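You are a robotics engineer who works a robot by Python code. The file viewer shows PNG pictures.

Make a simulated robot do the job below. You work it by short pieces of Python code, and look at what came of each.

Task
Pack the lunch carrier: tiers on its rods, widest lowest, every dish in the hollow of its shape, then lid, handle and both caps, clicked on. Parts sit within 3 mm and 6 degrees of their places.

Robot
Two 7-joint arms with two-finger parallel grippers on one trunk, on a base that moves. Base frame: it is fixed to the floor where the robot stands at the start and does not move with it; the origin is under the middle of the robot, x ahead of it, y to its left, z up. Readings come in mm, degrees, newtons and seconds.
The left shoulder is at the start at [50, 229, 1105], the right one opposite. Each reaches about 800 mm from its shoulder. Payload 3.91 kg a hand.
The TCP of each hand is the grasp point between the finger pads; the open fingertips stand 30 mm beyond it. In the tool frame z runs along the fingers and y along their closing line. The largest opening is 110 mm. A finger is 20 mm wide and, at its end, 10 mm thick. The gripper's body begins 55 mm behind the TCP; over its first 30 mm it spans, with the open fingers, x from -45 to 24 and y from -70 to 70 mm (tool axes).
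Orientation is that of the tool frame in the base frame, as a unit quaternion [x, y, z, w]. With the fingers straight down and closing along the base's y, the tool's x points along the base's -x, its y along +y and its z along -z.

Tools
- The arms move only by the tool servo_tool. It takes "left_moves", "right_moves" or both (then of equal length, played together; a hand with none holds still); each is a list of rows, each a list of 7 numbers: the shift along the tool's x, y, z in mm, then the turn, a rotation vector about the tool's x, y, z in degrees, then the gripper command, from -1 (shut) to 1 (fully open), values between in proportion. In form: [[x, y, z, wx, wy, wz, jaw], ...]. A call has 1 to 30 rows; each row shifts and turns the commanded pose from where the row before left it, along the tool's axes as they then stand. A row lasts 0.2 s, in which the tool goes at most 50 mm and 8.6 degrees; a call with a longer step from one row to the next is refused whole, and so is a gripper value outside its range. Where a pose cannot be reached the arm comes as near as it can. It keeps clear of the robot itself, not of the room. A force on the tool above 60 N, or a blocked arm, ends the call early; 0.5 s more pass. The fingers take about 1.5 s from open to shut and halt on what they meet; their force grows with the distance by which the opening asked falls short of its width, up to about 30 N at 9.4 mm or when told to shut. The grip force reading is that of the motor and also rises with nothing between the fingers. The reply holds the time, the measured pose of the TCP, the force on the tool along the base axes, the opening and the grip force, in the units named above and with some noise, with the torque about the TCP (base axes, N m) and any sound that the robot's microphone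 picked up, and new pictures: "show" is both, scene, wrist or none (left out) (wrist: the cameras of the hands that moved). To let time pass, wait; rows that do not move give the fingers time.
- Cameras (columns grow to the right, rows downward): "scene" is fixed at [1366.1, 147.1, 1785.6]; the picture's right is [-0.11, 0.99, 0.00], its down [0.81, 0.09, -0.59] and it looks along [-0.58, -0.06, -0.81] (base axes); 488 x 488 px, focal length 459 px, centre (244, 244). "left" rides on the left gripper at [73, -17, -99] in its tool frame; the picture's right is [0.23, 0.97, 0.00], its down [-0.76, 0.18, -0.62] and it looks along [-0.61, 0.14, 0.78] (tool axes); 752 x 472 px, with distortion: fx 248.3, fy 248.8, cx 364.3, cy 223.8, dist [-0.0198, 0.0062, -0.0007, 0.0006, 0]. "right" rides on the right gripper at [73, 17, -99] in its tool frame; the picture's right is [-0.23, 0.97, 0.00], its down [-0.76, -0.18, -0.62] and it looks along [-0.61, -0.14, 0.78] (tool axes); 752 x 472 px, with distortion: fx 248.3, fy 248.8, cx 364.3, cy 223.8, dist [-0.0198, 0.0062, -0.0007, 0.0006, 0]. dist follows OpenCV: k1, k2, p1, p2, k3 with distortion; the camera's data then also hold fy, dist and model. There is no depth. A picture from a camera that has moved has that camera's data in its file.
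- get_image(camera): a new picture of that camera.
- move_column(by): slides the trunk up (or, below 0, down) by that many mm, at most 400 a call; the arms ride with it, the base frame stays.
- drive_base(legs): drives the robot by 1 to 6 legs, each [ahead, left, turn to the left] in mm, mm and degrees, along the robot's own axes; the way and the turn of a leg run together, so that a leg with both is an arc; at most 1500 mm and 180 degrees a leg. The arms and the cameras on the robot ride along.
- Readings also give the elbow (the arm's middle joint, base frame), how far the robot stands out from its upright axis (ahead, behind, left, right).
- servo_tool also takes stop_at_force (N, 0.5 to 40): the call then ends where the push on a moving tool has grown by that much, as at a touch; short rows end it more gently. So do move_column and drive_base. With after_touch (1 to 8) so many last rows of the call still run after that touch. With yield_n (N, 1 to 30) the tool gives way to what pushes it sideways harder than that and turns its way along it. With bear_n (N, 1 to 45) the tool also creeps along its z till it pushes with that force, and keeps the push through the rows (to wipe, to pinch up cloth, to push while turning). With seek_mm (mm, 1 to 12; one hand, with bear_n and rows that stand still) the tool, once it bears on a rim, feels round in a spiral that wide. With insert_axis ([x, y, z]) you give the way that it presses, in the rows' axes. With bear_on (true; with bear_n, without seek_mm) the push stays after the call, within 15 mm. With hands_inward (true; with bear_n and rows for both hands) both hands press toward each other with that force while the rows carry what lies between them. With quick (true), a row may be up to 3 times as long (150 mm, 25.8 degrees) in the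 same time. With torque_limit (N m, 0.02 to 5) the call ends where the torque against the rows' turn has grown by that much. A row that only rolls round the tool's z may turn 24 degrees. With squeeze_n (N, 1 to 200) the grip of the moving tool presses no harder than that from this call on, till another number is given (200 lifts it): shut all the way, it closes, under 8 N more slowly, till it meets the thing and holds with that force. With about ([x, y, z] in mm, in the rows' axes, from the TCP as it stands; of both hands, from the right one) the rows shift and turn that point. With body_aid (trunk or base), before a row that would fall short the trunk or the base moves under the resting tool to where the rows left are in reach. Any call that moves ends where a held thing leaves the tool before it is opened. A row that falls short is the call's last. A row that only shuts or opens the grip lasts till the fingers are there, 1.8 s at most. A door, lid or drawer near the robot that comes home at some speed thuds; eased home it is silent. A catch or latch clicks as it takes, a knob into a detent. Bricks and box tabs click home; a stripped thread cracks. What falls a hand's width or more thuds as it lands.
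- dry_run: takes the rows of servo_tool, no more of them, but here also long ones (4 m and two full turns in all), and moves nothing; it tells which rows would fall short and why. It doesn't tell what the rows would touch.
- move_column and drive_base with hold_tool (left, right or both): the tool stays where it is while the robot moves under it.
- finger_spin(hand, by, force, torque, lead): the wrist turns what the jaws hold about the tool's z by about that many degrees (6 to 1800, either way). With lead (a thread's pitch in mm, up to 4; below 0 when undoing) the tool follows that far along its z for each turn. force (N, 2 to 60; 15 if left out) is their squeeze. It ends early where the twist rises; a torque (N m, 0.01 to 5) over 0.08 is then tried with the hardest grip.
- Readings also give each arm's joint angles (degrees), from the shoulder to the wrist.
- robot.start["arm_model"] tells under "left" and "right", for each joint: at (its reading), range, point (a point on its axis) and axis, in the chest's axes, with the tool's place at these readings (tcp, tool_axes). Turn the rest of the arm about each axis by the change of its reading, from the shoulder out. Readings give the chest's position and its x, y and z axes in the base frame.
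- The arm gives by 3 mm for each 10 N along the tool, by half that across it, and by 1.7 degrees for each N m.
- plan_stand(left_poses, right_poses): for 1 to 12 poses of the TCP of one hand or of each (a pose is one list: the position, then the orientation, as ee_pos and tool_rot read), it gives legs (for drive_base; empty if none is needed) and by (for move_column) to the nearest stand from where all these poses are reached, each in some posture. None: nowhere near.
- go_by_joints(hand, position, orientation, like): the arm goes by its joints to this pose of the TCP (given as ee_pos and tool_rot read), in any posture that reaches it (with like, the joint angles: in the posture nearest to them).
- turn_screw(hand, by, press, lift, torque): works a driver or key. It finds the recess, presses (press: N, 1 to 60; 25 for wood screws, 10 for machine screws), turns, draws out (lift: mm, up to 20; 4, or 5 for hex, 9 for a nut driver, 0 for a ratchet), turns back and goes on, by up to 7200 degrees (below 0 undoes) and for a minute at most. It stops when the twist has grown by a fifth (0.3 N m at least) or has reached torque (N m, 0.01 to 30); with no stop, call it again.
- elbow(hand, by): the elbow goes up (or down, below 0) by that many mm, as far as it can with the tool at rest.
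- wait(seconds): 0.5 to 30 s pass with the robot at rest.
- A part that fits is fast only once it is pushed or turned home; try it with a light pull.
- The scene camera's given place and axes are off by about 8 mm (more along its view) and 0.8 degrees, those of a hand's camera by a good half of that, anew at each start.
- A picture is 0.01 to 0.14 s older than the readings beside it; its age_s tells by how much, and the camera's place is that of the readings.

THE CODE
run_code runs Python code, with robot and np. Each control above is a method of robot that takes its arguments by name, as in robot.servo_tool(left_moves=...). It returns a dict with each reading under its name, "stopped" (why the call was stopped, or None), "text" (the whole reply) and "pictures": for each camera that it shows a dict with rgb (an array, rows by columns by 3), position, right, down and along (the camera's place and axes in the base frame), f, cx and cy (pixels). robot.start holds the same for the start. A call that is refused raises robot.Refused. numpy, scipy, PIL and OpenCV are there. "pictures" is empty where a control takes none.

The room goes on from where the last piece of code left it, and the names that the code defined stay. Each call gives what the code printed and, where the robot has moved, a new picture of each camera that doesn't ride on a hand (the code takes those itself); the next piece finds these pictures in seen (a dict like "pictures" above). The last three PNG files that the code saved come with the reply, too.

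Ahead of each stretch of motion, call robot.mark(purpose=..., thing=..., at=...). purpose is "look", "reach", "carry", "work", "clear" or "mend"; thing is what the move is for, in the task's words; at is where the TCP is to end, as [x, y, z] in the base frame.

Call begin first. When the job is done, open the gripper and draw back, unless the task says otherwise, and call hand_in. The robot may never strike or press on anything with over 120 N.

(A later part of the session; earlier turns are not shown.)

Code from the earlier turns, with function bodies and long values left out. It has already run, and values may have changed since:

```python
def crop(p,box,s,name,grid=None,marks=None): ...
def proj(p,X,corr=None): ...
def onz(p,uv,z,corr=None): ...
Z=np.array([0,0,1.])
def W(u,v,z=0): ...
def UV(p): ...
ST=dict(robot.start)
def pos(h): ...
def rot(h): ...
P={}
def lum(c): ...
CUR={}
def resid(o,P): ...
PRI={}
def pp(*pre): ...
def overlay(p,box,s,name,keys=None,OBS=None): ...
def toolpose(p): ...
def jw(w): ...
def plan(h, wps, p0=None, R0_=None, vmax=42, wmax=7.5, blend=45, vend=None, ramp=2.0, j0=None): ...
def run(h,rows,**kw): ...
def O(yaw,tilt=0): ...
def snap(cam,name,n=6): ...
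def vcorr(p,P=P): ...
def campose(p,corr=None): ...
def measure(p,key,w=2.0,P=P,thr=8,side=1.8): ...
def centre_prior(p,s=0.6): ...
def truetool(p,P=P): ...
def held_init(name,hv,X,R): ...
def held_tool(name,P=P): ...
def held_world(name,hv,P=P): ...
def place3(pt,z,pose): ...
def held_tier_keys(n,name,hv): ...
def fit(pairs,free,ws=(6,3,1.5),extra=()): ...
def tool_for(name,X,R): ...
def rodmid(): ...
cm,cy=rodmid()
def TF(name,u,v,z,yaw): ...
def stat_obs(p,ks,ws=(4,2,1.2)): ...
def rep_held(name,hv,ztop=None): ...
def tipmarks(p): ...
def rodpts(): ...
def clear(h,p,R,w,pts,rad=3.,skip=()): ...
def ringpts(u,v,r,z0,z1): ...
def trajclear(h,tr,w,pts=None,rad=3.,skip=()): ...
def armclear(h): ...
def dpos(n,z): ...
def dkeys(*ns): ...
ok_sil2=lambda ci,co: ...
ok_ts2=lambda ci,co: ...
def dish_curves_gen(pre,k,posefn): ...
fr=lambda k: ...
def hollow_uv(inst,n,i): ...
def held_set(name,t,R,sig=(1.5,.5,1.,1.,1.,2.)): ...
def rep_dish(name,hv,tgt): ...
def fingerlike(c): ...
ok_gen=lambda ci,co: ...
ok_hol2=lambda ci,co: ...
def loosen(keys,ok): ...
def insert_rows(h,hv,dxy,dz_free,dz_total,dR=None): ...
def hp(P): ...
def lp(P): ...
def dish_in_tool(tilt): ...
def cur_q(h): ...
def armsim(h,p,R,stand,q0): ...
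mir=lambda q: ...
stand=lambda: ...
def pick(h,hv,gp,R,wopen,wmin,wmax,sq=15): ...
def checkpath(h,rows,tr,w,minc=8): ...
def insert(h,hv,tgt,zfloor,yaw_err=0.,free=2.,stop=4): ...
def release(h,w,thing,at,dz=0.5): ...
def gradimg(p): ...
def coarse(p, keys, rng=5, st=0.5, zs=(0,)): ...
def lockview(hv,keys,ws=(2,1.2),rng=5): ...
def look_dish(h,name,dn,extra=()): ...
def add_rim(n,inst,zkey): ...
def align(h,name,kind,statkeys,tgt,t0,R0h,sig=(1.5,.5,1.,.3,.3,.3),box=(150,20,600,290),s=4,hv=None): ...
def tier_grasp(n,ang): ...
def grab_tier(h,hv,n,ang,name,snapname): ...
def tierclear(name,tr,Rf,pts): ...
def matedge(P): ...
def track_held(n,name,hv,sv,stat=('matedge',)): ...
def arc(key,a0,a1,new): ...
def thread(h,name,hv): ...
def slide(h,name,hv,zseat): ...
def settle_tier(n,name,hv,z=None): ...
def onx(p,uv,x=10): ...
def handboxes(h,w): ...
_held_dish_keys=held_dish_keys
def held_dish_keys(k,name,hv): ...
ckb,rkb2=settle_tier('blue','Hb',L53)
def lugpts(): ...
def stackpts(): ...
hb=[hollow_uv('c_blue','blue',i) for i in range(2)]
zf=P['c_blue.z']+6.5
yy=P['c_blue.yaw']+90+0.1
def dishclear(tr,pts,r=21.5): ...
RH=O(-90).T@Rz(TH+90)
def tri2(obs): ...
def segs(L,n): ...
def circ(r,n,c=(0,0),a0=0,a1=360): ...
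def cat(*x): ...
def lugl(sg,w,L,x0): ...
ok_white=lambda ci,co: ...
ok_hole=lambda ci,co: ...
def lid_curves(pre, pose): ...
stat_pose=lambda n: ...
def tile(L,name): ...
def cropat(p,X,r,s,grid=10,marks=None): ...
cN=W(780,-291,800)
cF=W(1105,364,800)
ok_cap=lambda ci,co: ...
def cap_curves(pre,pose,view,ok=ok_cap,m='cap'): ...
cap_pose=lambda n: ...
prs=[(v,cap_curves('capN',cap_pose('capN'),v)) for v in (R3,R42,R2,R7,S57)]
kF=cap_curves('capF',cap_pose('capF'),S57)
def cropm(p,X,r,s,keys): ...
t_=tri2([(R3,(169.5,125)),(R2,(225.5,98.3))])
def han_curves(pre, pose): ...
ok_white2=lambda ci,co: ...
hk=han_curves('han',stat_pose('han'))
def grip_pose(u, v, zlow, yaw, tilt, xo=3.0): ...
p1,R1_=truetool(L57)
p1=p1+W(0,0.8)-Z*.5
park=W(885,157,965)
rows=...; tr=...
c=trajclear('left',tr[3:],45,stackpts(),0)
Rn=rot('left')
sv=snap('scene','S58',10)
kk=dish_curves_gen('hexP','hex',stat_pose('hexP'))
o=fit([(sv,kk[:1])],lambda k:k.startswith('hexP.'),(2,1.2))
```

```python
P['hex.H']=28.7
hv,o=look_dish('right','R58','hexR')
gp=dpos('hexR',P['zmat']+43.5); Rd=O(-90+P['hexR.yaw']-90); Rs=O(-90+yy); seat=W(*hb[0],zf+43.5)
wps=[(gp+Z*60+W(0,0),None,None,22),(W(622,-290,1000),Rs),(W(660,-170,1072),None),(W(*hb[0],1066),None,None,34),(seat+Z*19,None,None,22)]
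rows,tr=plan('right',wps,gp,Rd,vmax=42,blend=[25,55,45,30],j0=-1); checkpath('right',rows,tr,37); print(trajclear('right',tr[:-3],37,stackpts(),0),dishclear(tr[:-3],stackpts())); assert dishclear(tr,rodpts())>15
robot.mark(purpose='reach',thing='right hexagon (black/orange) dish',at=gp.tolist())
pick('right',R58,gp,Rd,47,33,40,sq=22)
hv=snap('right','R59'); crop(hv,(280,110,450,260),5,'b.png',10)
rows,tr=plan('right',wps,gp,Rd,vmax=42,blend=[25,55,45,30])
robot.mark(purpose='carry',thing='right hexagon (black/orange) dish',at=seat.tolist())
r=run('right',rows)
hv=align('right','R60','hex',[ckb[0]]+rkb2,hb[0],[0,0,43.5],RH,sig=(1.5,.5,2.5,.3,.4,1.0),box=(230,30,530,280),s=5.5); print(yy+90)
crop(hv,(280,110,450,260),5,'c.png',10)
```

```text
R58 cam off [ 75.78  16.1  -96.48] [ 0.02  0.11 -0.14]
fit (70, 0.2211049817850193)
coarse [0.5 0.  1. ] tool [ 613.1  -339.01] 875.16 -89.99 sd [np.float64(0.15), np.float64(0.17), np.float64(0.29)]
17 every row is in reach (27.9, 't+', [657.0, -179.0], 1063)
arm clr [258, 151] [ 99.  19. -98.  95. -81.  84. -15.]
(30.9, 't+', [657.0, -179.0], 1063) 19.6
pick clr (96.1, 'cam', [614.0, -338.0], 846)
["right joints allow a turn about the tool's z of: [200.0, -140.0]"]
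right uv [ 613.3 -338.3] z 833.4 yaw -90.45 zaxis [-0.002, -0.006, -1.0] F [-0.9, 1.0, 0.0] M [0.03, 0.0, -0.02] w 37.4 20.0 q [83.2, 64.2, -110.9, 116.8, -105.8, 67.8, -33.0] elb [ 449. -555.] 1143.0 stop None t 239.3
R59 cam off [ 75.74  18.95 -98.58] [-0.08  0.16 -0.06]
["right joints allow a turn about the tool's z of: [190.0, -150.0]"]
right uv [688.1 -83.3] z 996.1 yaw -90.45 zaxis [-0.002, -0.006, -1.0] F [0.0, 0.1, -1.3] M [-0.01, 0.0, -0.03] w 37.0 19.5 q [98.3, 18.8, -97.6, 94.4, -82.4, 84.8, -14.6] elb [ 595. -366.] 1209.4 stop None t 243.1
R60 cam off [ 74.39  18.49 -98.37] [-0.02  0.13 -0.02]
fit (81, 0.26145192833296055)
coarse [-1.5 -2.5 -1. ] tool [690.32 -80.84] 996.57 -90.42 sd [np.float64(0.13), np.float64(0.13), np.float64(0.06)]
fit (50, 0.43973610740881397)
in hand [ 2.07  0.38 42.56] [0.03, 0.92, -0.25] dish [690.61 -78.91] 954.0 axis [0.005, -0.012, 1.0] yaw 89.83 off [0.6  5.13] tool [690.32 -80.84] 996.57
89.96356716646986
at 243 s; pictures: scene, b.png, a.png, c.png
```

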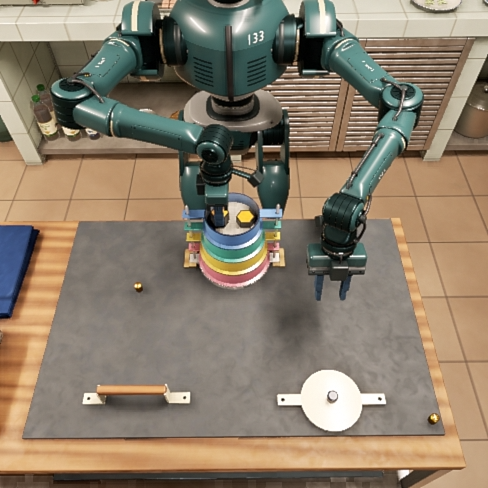

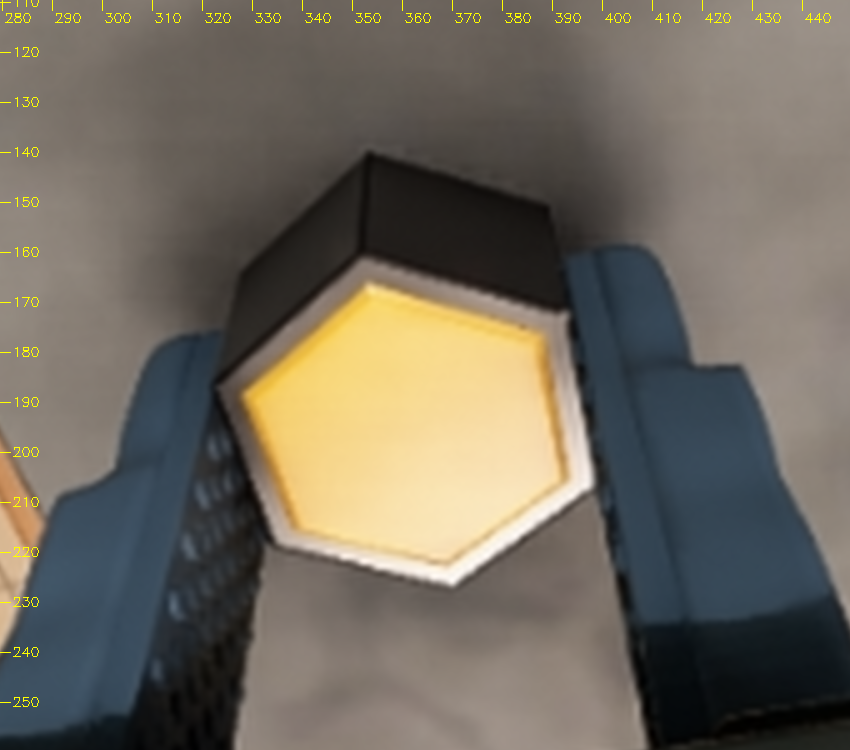

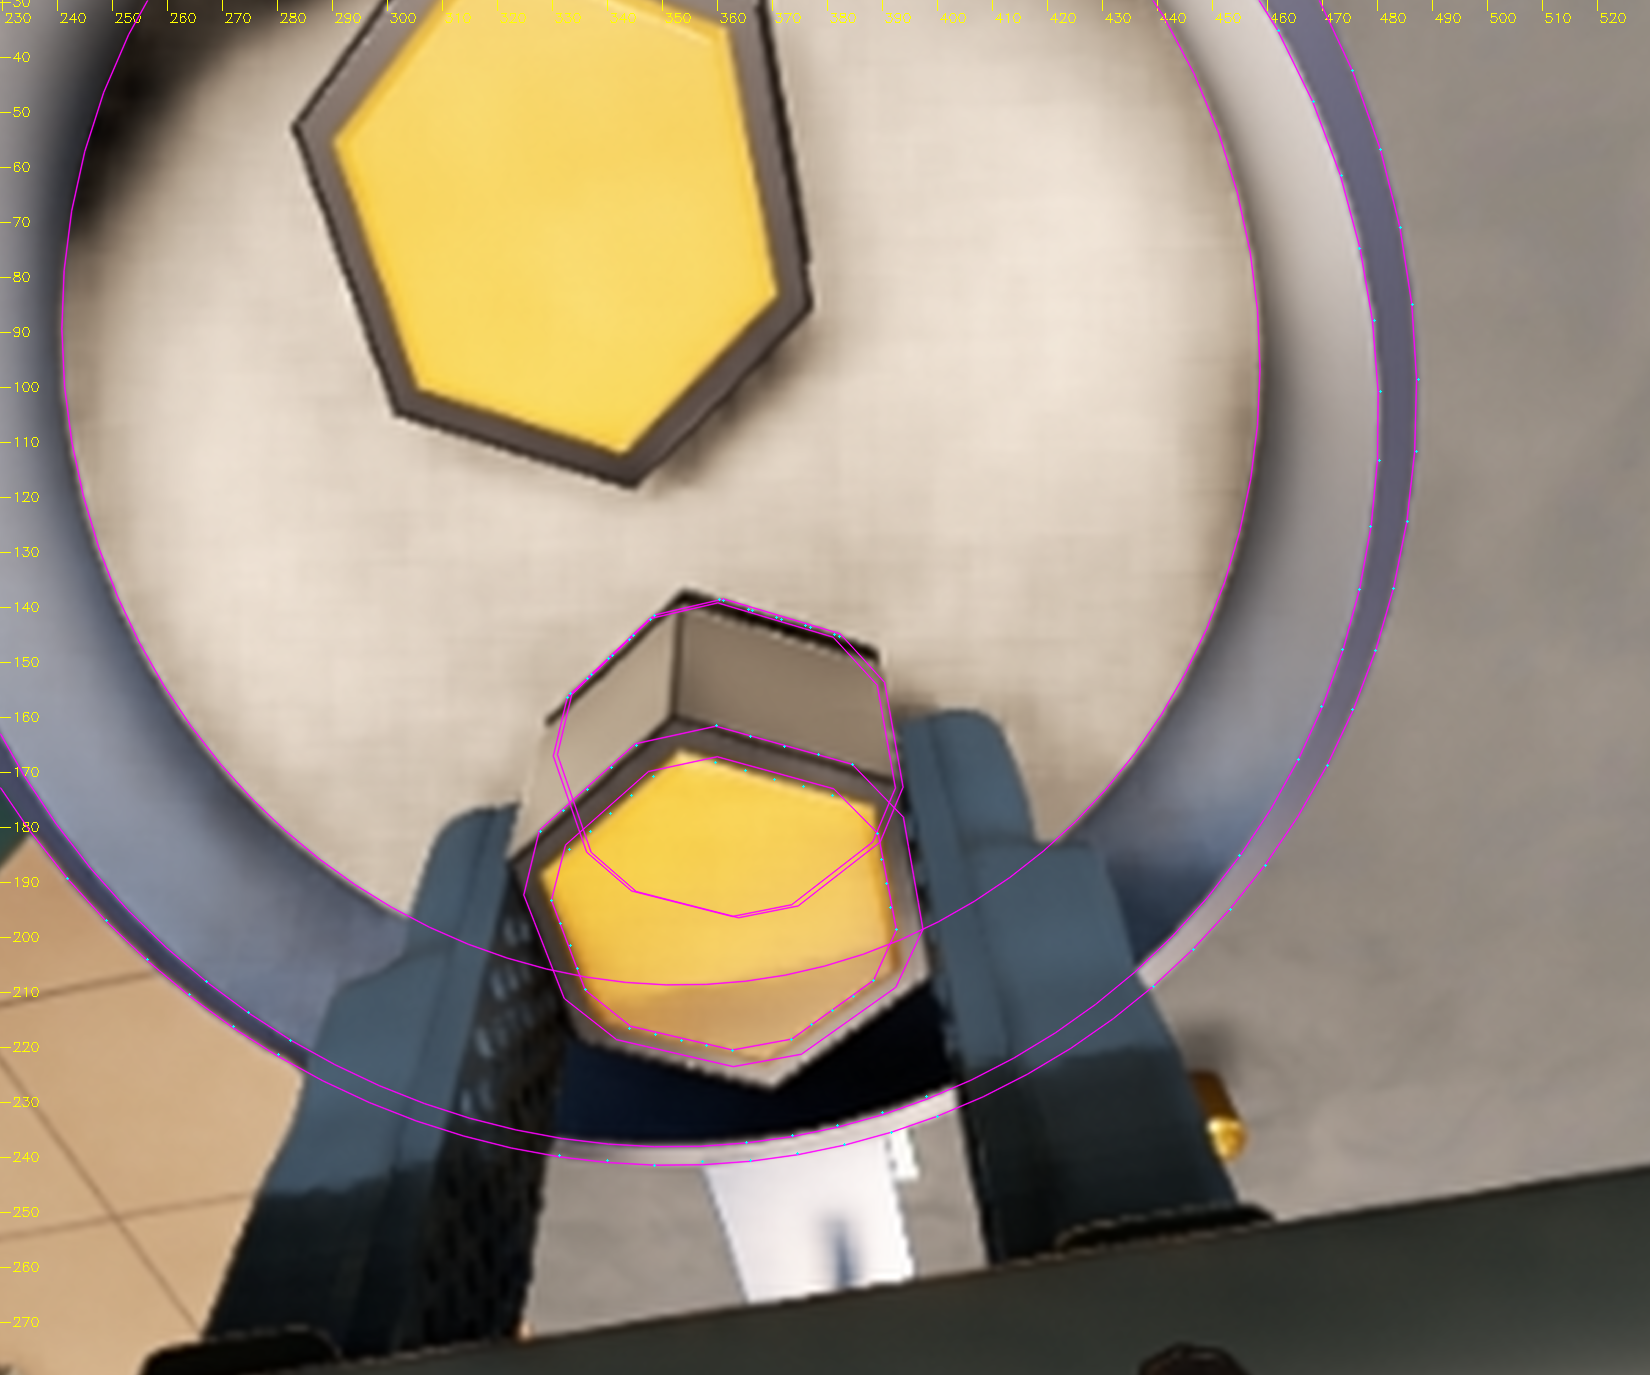

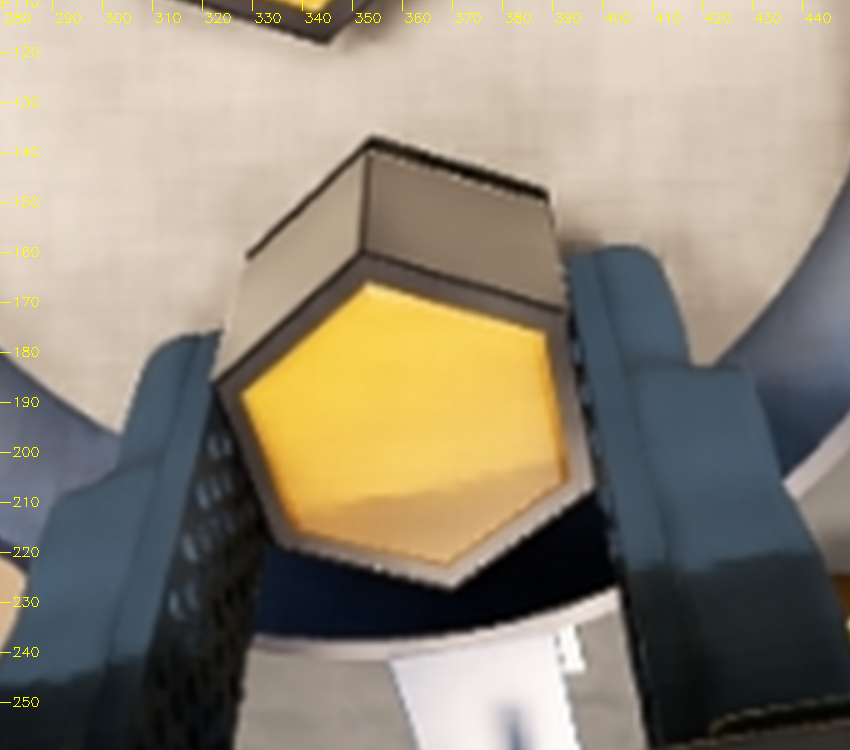

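```python
sv=snap('scene','S60',10)
hv=R60; o=lockview(hv,rkb2)
def in_hand_fit(view,z,keys=('.in','.tf')):
    held_set('Hd',[0,0,z],RH,(3,.3,.01,.01,.01,1.)); kd=[k for k in held_dish_keys('hex','Hd',view) if k.endswith(keys)]
    d=coarse(view,kd,3,0.25); dd=truetool(view)[1].T@d; P['Hd.q0']=dd[0]
    return kd,fit([(view,kd)],lambda k:k.startswith('Hd.'),(2,1.2))
for z in (42.5,43.5,44.5):
    kd,o=in_hand_fit(R60,z); rep_dish('Hd',R60,hb[0]); print([(resid(x,P).mean()*.35).round(2) for x in o])
    o2=[measure(S60,kd[0],1.5)]; X,R=held_world('Hd',R60)
    print('  scene tips',[proj(S60,X+R@[s*18.2,0,P['hex.H']]).round(2) for s in (1,-1)])
crop(S60,(195,190,255,235),22,'b.png',5)
print('R59 tool',UV(toolpose(R59)[0]),toolpose(R59)[0][2],UV(R59['ee']),R59['ee'][2], 'R58',UV(toolpose(R58)[0]),toolpose(R58)[0][2],UV(R58['ee']),R58['ee'][2])
```

```text
fit (70, 0.23807196631636596)
coarse [-1.5 -2.5 -1. ] tool [690.31 -80.82] 996.56 -90.44 sd [np.float64(0.13), np.float64(0.13), np.float64(0.06)]
fit (40, 0.5230766171139603)
in hand [ 1.56  0.36 42.5 ] [0.0, 0.0, -0.34] dish [690.57 -79.4 ] 954.06 axis [0.002, 0.003, 1.0] yaw 89.91 off [0.56 4.64] tool [690.31 -80.82] 996.56
[np.float64(0.72), np.float64(-0.02)]
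  scene tips [array([228.31, 210.87]), array([212.47, 211.01])]
fit (40, 0.34312698659960733)
in hand [ 1.    0.24 43.5 ] [0.0, -0.0, -0.38] dish [690.45 -79.96] 953.06 axis [0.002, 0.003, 1.0] yaw 89.94 off [0.44 4.08] tool [690.31 -80.82] 996.56
[np.float64(0.49), np.float64(-0.23)]
  scene tips [array([228.08, 211.11]), array([212.26, 211.25])]
fit (40, 0.8355397986246057)
in hand [ 0.16  0.11 44.5 ] [0.0, 0.0, -0.36] dish [690.3 -80.8] 952.06 axis [0.002, 0.003, 1.0] yaw 89.92 off [0.29 3.24] tool [690.31 -80.82] 996.56
[np.float64(0.22), np.float64(-0.92)]
  scene tips [array([227.73, 211.35]), array([211.92, 211.49])]
R59 tool [ 615.47 -335.31] 832.7252344305409 [ 613.29 -338.3 ] 833.4 R58 [ 612.97 -336.83] 874.4618293464902 [ 613.71 -339.76] 877.1
at 243 s; pictures: b.png
```

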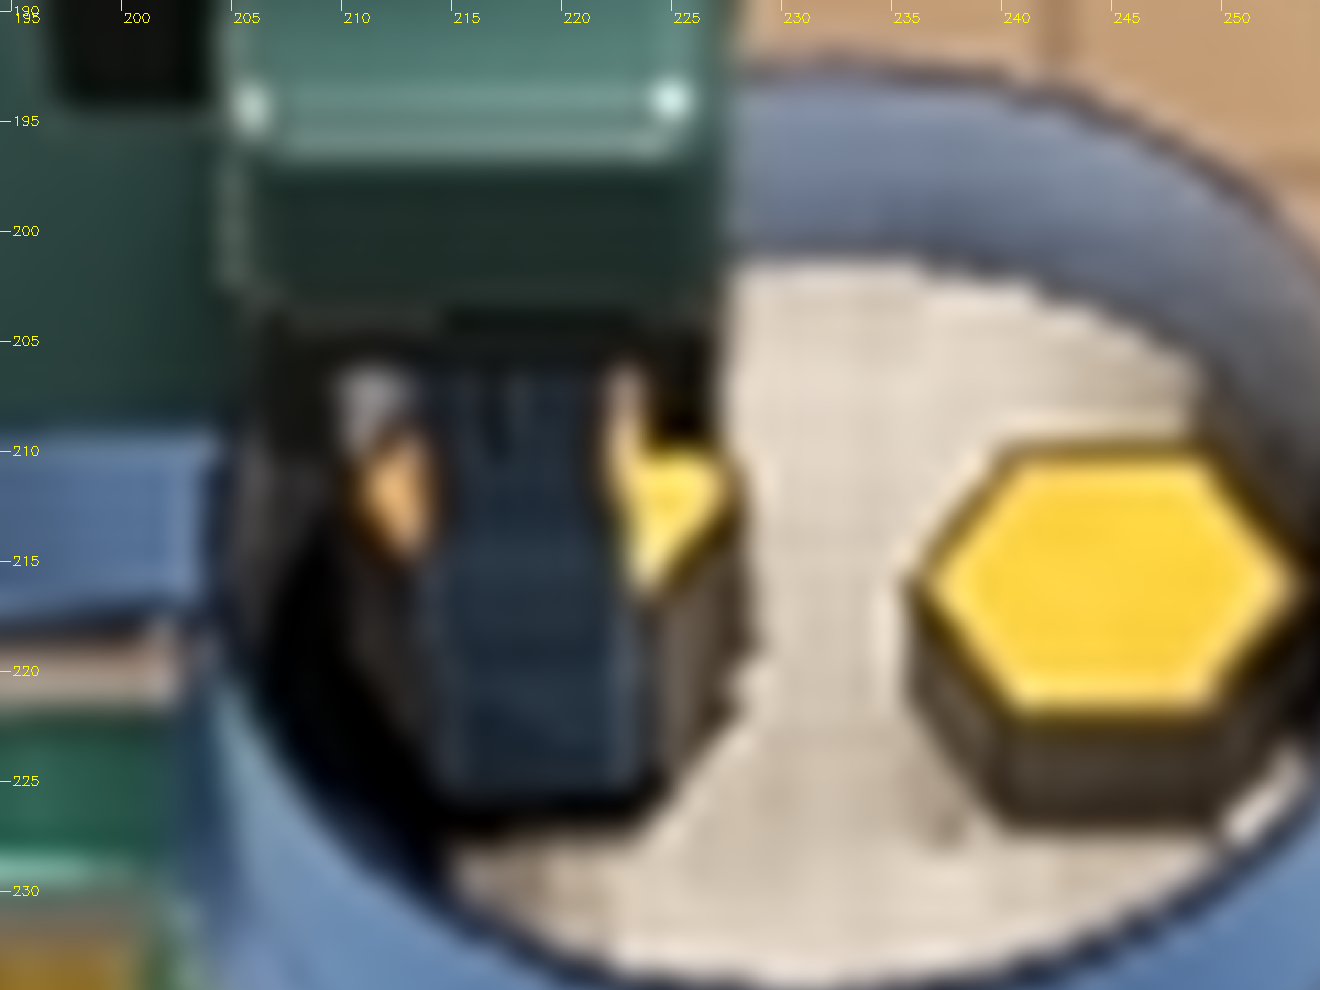

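```python
tp,tR=truetool(R60); print('finger',[proj(S60,tp+tR@[x,y,28]).round(2) for y in (-28.5,28.5) for x in (-10,10)])
P['hexP.z']=zf; PRI['hexP.z']=(zf,0.01); PRI['hexP.u']=(hb[1][0],1); 
kP=dish_curves_gen('hexP','hex',stat_pose('hexP')); loosen(kP,ok_gen); kP=[k for k in kP if not k.endswith('.bot')]
o=fit([(R60,kP)],lambda k:k.startswith(('hexP.','hex.in','hex.s0')),(3,2,1.2)); pp('hexP','hex.'); print([(x['key'],len(x['idx']),(resid(x,P).mean()*.35).round(2)) for x in o])
for keys in (('.in',),('.tf','.tb'),('.in','.tf','.tb')):
    held_set('Hd',[0,0,44.5],RH,(3,1,4,.01,.01,1.)); kd=[k for k in _held_dish_keys('hex','Hd',R60) if k.endswith(keys)]
    o2=fit([(R60,kd)],lambda k:k.startswith('Hd.'),(2,1.2)); rep_dish('Hd',R60,hb[0])
overlay(R60,(260,0,430,240),5,'a.png',kP+kd,o+o2)
```

```text
finger [array([216.13, 205.5 ]), array([224.6 , 205.47]), array([215.27, 224.4 ]), array([224.01, 224.36])]
fit (54, 0.1577146675577081)
{'hex.s0': 38.79, 'hex.h0': 39.45, 'hex.H': 28.7, 'hex.in': 0.83, 'hexP.u': 690.17, 'hexP.v': -23.04, 'hexP.z': 933.77, 'hexP.yaw': 89.73}
[('hexP.in', 30, np.float64(0.01)), ('hexP.tb', 24, np.float64(0.39))]
fit (30, 0.2837872645143481)
in hand [-2.15 -0.4  47.77] [0.0, 0.0, -0.1] dish [689.78 -83.12] 948.8 axis [0.002, 0.003, 1.0] yaw 89.66 off [-0.24  0.92] tool [690.31 -80.82] 996.56
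fit (19, 0.3049001961900427)
in hand [-2.34 -0.22 48.25] [-0.0, -0.0, -0.01] dish [689.95 -83.32] 948.32 axis [0.002, 0.003, 1.0] yaw 89.58 off [-0.06  0.72] tool [690.31 -80.82] 996.56
fit (49, 0.1757020788644159)
in hand [-2.18 -0.36 47.87] [-0.0, 0.0, -0.12] dish [689.81 -83.15] 948.7 axis [0.002, 0.003, 1.0] yaw 89.69 off [-0.2   0.89] tool [690.31 -80.82] 996.56
at 243 s; pictures: a.png
```

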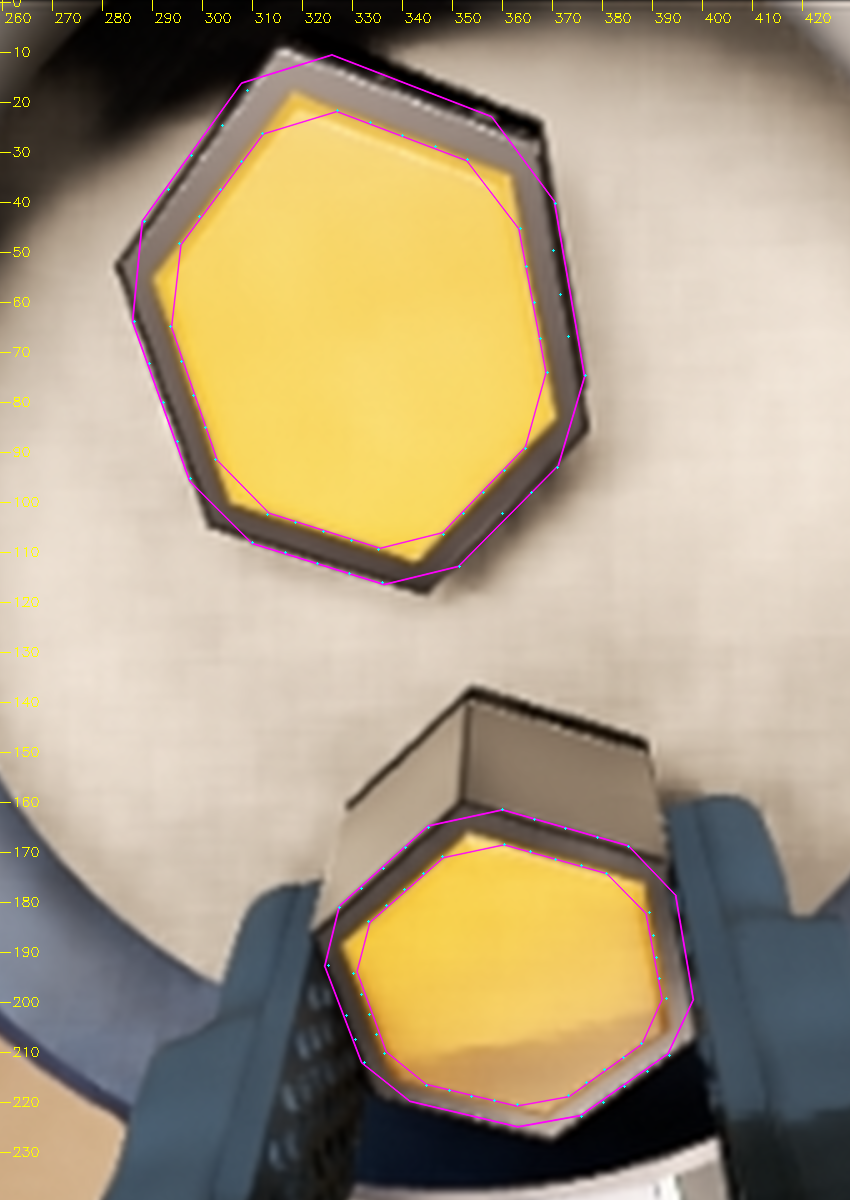

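```python
P['Hd.q1']*=0.3; P['Hd.q0']+=0.15
left=insert('right',R60,hb[0],zf,free=1.5)
hv=snap('right','R61'); o=lockview(hv,rkb2); rep_dish('Hd',hv,hb[0]); overlay(hv,(230,0,530,280),4.5,'a.png',rkb2,o)
sv=snap('scene','S61',10); crop(S61,(195,190,265,240),20,'b.png',5)
```

```text
corr [-0.08 -1.07] down 16.433985525503317
["right joints allow a turn about the tool's z of: [190.0, -150.0]"]
right uv [689.3 -85. ] z 980.2 yaw -90.29 zaxis [-0.002, -0.006, -1.0] F [-0.6, 0.0, -1.6] M [0.0, -0.01, 0.0] w 37.0 20.2 q [96.8, 19.0, -98.7, 94.6, -84.0, 83.3, -14.6] elb [ 595. -366.] 1205.9 stop None t 245.0
went 15.9 left to floor -1.0
R61 cam off [ 73.3   18.98 -98.16] [-0.11  0.09  0.12]
fit (57, 0.21415201504925885)
coarse [-0.5 -2.   0. ] tool [690.44 -83.05] 980.19 -90.41 sd [np.float64(0.12), np.float64(0.12), np.float64(0.05)]
in hand [-2.03 -0.11 47.87] [-0.0, 0.0, -0.12] dish [690.26 -85.26] 932.33 axis [0.001, 0.004, 1.0] yaw 89.71 off [ 0.24 -1.22] tool [690.44 -83.05] 980.19
at 245 s; pictures: scene, a.png, b.png
```

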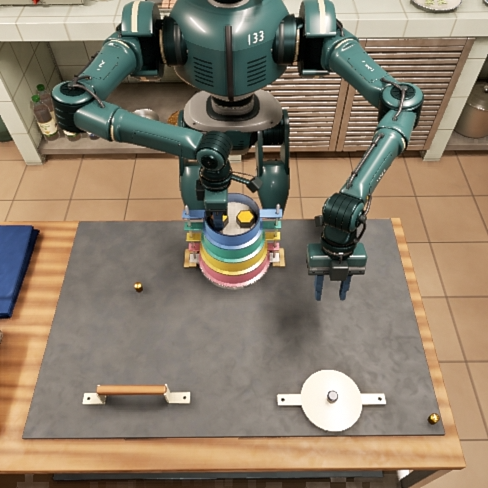

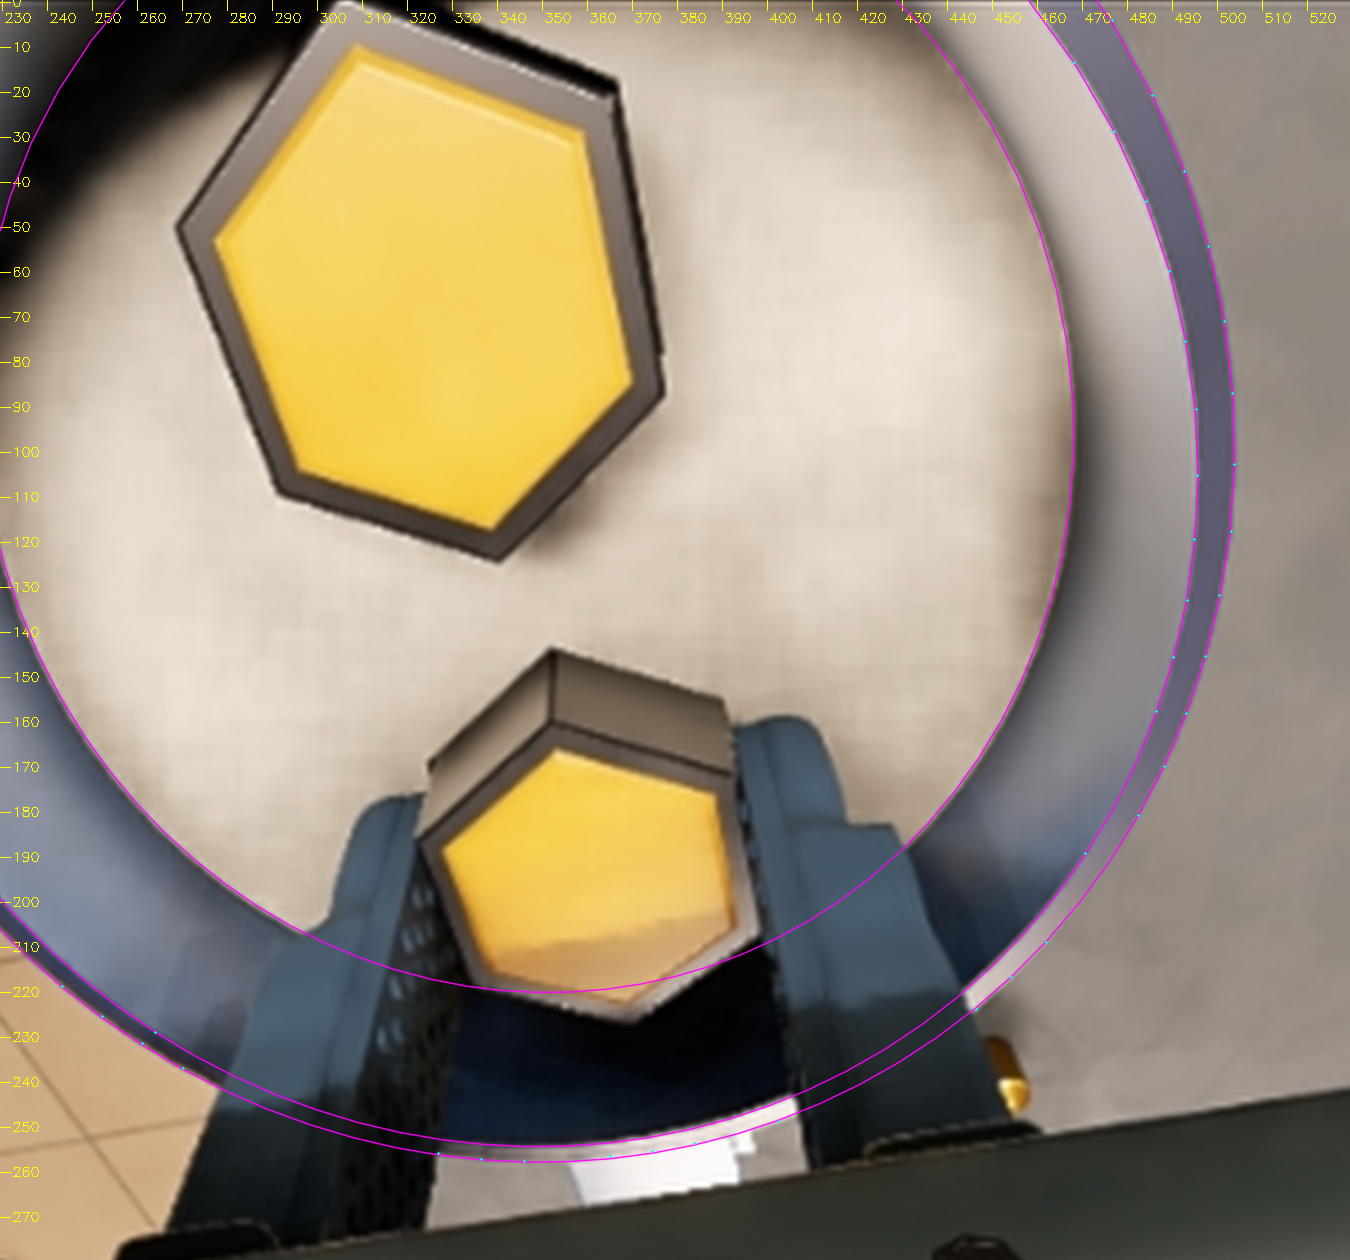

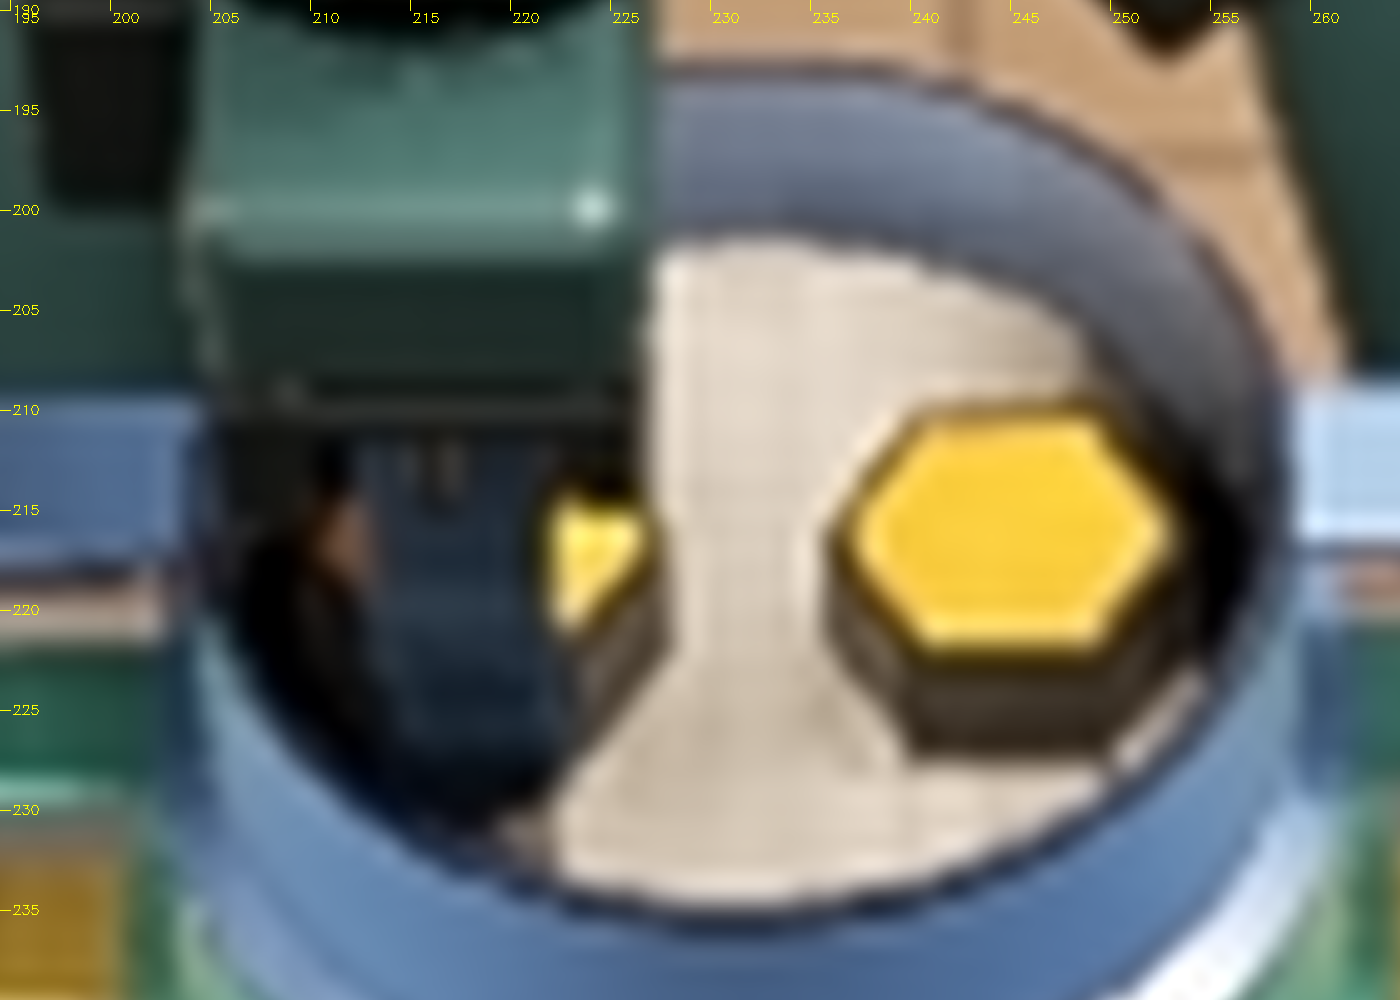

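```python
zb=pos('right')[2]
r=run('right',[[0,0,2.5,0,0,0,-1]]*3,stop_at_force=4); print(zb-pos('right')[2])
hv=snap('right','R62'); o=lockview(hv,rkb2); rep_dish('Hd',hv,hb[0]); overlay(hv,(230,0,530,280),4.5,'a.png',rkb2,o)
sv=snap('scene','S62',10); crop(S62,(195,190,265,240),20,'b.png',5)
```

```text
["right joints allow a turn about the tool's z of: [190.0, -150.0]", "stopped in row 2 (right hand): the force on the tool changed by as much as was asked; the commanded pose now lies on the row's line, as far along as the tool got"]
right uv [689.3 -85. ] z 979.8 yaw -90.45 zaxis [-0.002, -0.006, -1.0] F [0.1, 0.1, 0.7] M [-0.02, 0.02, -0.02] w 37.0 19.5 q [96.7, 19.0, -98.7, 94.6, -84.1, 83.3, -14.6] elb [ 593. -371.] 1201.2 stop stopped in row 2 (right hand): the force on the tool changed by as much as was asked; the commanded pose now lies on the row's line, as far along as the tool got t 246.0
0.40000000000009095
R62 cam off [ 73.25  18.76 -98.16] [-0.14  0.11 -0.03]
fit (54, 0.20381167718541934)
coarse [-0.5 -2.   0. ] tool [690.46 -83.04] 979.76 -90.42 sd [np.float64(0.12), np.float64(0.13), np.float64(0.05)]
in hand [-2.03 -0.11 47.87] [-0.0, 0.0, -0.12] dish [690.31 -85.23] 931.9 axis [0.0, 0.003, 1.0] yaw 89.7 off [ 0.3  -1.19] tool [690.46 -83.04] 979.76
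at 246 s; pictures: scene, a.png, b.png
```

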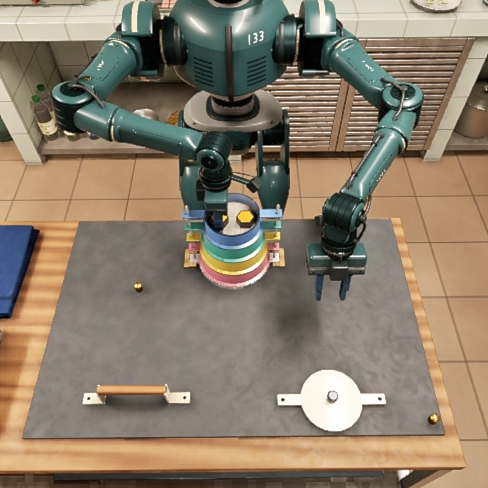

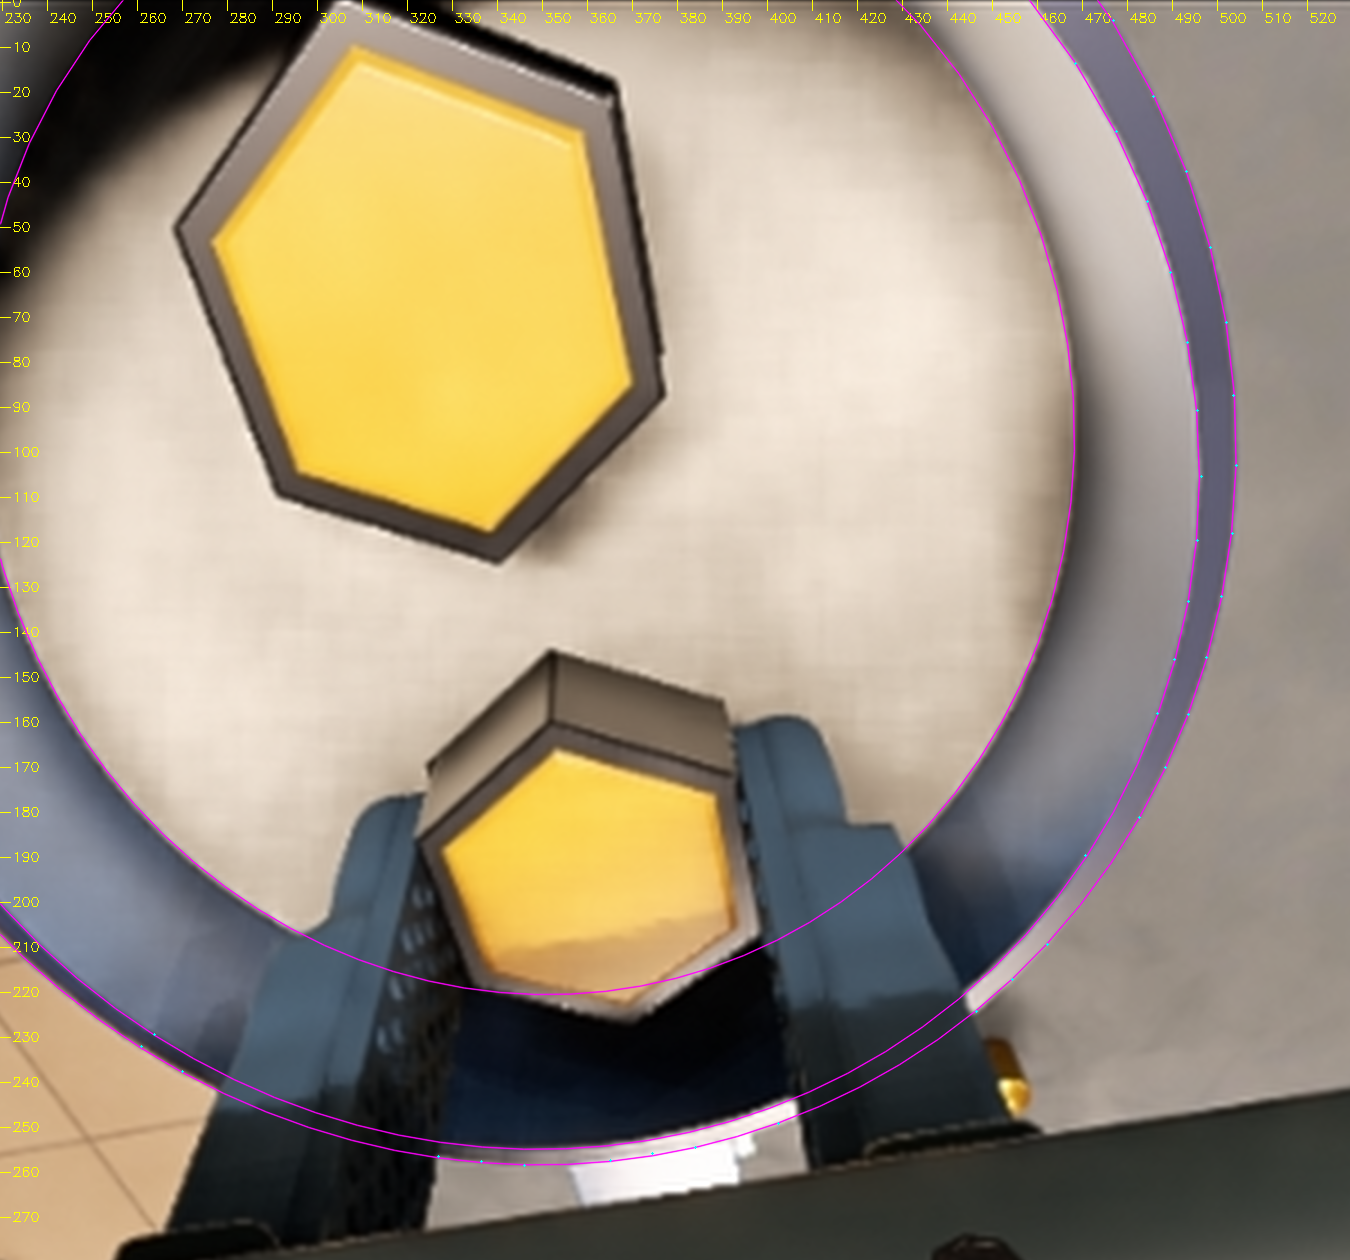

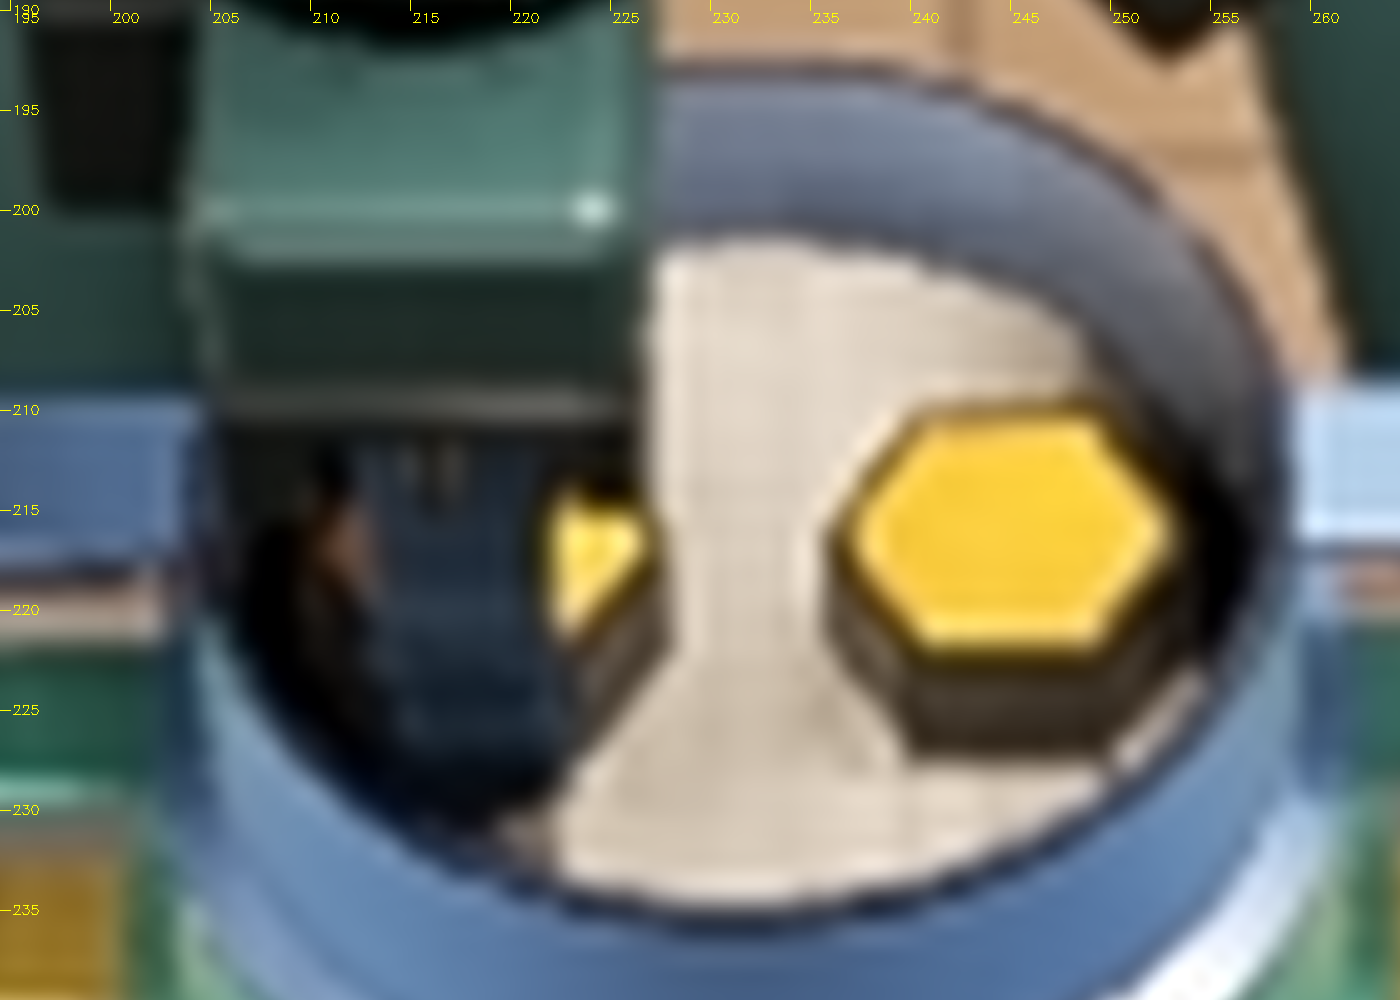

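```python
p1,R1_=truetool(R62); p1=p1-Z*.5
parkR=W(520,-500,1050)
rows,tr=plan('right',[(p1+Z*56,None,45,25),(W(640,-200,1075),O(-105),45),(parkR,O(-145),45)],p1,R1_,vmax=46,blend=[22,60],j0=jw(45))
checkpath('right',rows,tr,45); c=trajclear('right',tr[3:],45,stackpts(),0); print(c); assert c[0]>12
release('right',45,'right hexagon (black/orange) dish',parkR,0.5)
r=run('right',rows)
sv=snap('scene','S63',12)
P['hex.s0']=37.8; P['hex.in']=0.84
for n_,i in (('hexP',1),('hexQ',0)):
    P.update({n_+'.u':float(hb[i][0]),n_+'.v':float(hb[i][1]),n_+'.z':zf,n_+'.yaw':90.}); PRI[n_+'.u']=(690.2,0.1); PRI[n_+'.v']=(hb[i][1],1.); PRI.pop(n_+'.z',None)
    kk=dish_curves_gen(n_,'hex',stat_pose(n_)); loosen(kk,ok_gen); o=fit([(sv,kk[:1])],lambda k:k.startswith(n_+'.'),(2,1.2)); pp(n_)
crop(sv,(180,180,290,295),11,'a.png',10); print(ST['stands out'])
```

```text
14 every row is in reach (18.1, 't+', [674.0, -120.0], 1048)
arm clr [252, 141] [111. 104. -93. 125. -84. 107. -12.]
(21.1, 't+', [674.0, -120.0], 1048)
["right joints allow a turn about the tool's z of: [190.0, -150.0]"]
right uv [689.3 -85. ] z 979.7 yaw -89.81 zaxis [-0.001, -0.002, -1.0] F [0.5, -0.2, 0.8] M [-0.01, -0.02, 0.01] w 45.0 0.0 q [96.7, 19.0, -98.7, 94.6, -84.1, 83.3, -15.1] elb [ 593. -371.] 1201.2 stop None t 246.7
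["right joints allow a turn about the tool's z of: [180.0, -150.0]"]
right uv [ 521.8 -503.1] z 1048.1 yaw -144.54 zaxis [-0.0, 0.006, -1.0] F [-0.7, 0.2, -0.4] M [0.03, -0.01, -0.04] w 45.0 0.2 q [109.8, 103.7, -92.3, 124.1, -83.8, 106.3, -13.6] elb [ 249. -592.] 1149.3 stop None t 249.9
fit (30, 0.194243655307428)
{'hexP.u': 690.2, 'hexP.v': -23.08, 'hexP.z': 933.62, 'hexP.yaw': 90.56}
fit (30, 0.1755931216108617)
{'hexQ.u': 690.2, 'hexQ.v': -84.47, 'hexQ.z': 932.66, 'hexQ.yaw': 89.48}
[667.0, 295.0, 426.0, 592.0]
at 250 s; pictures: scene, a.png
```

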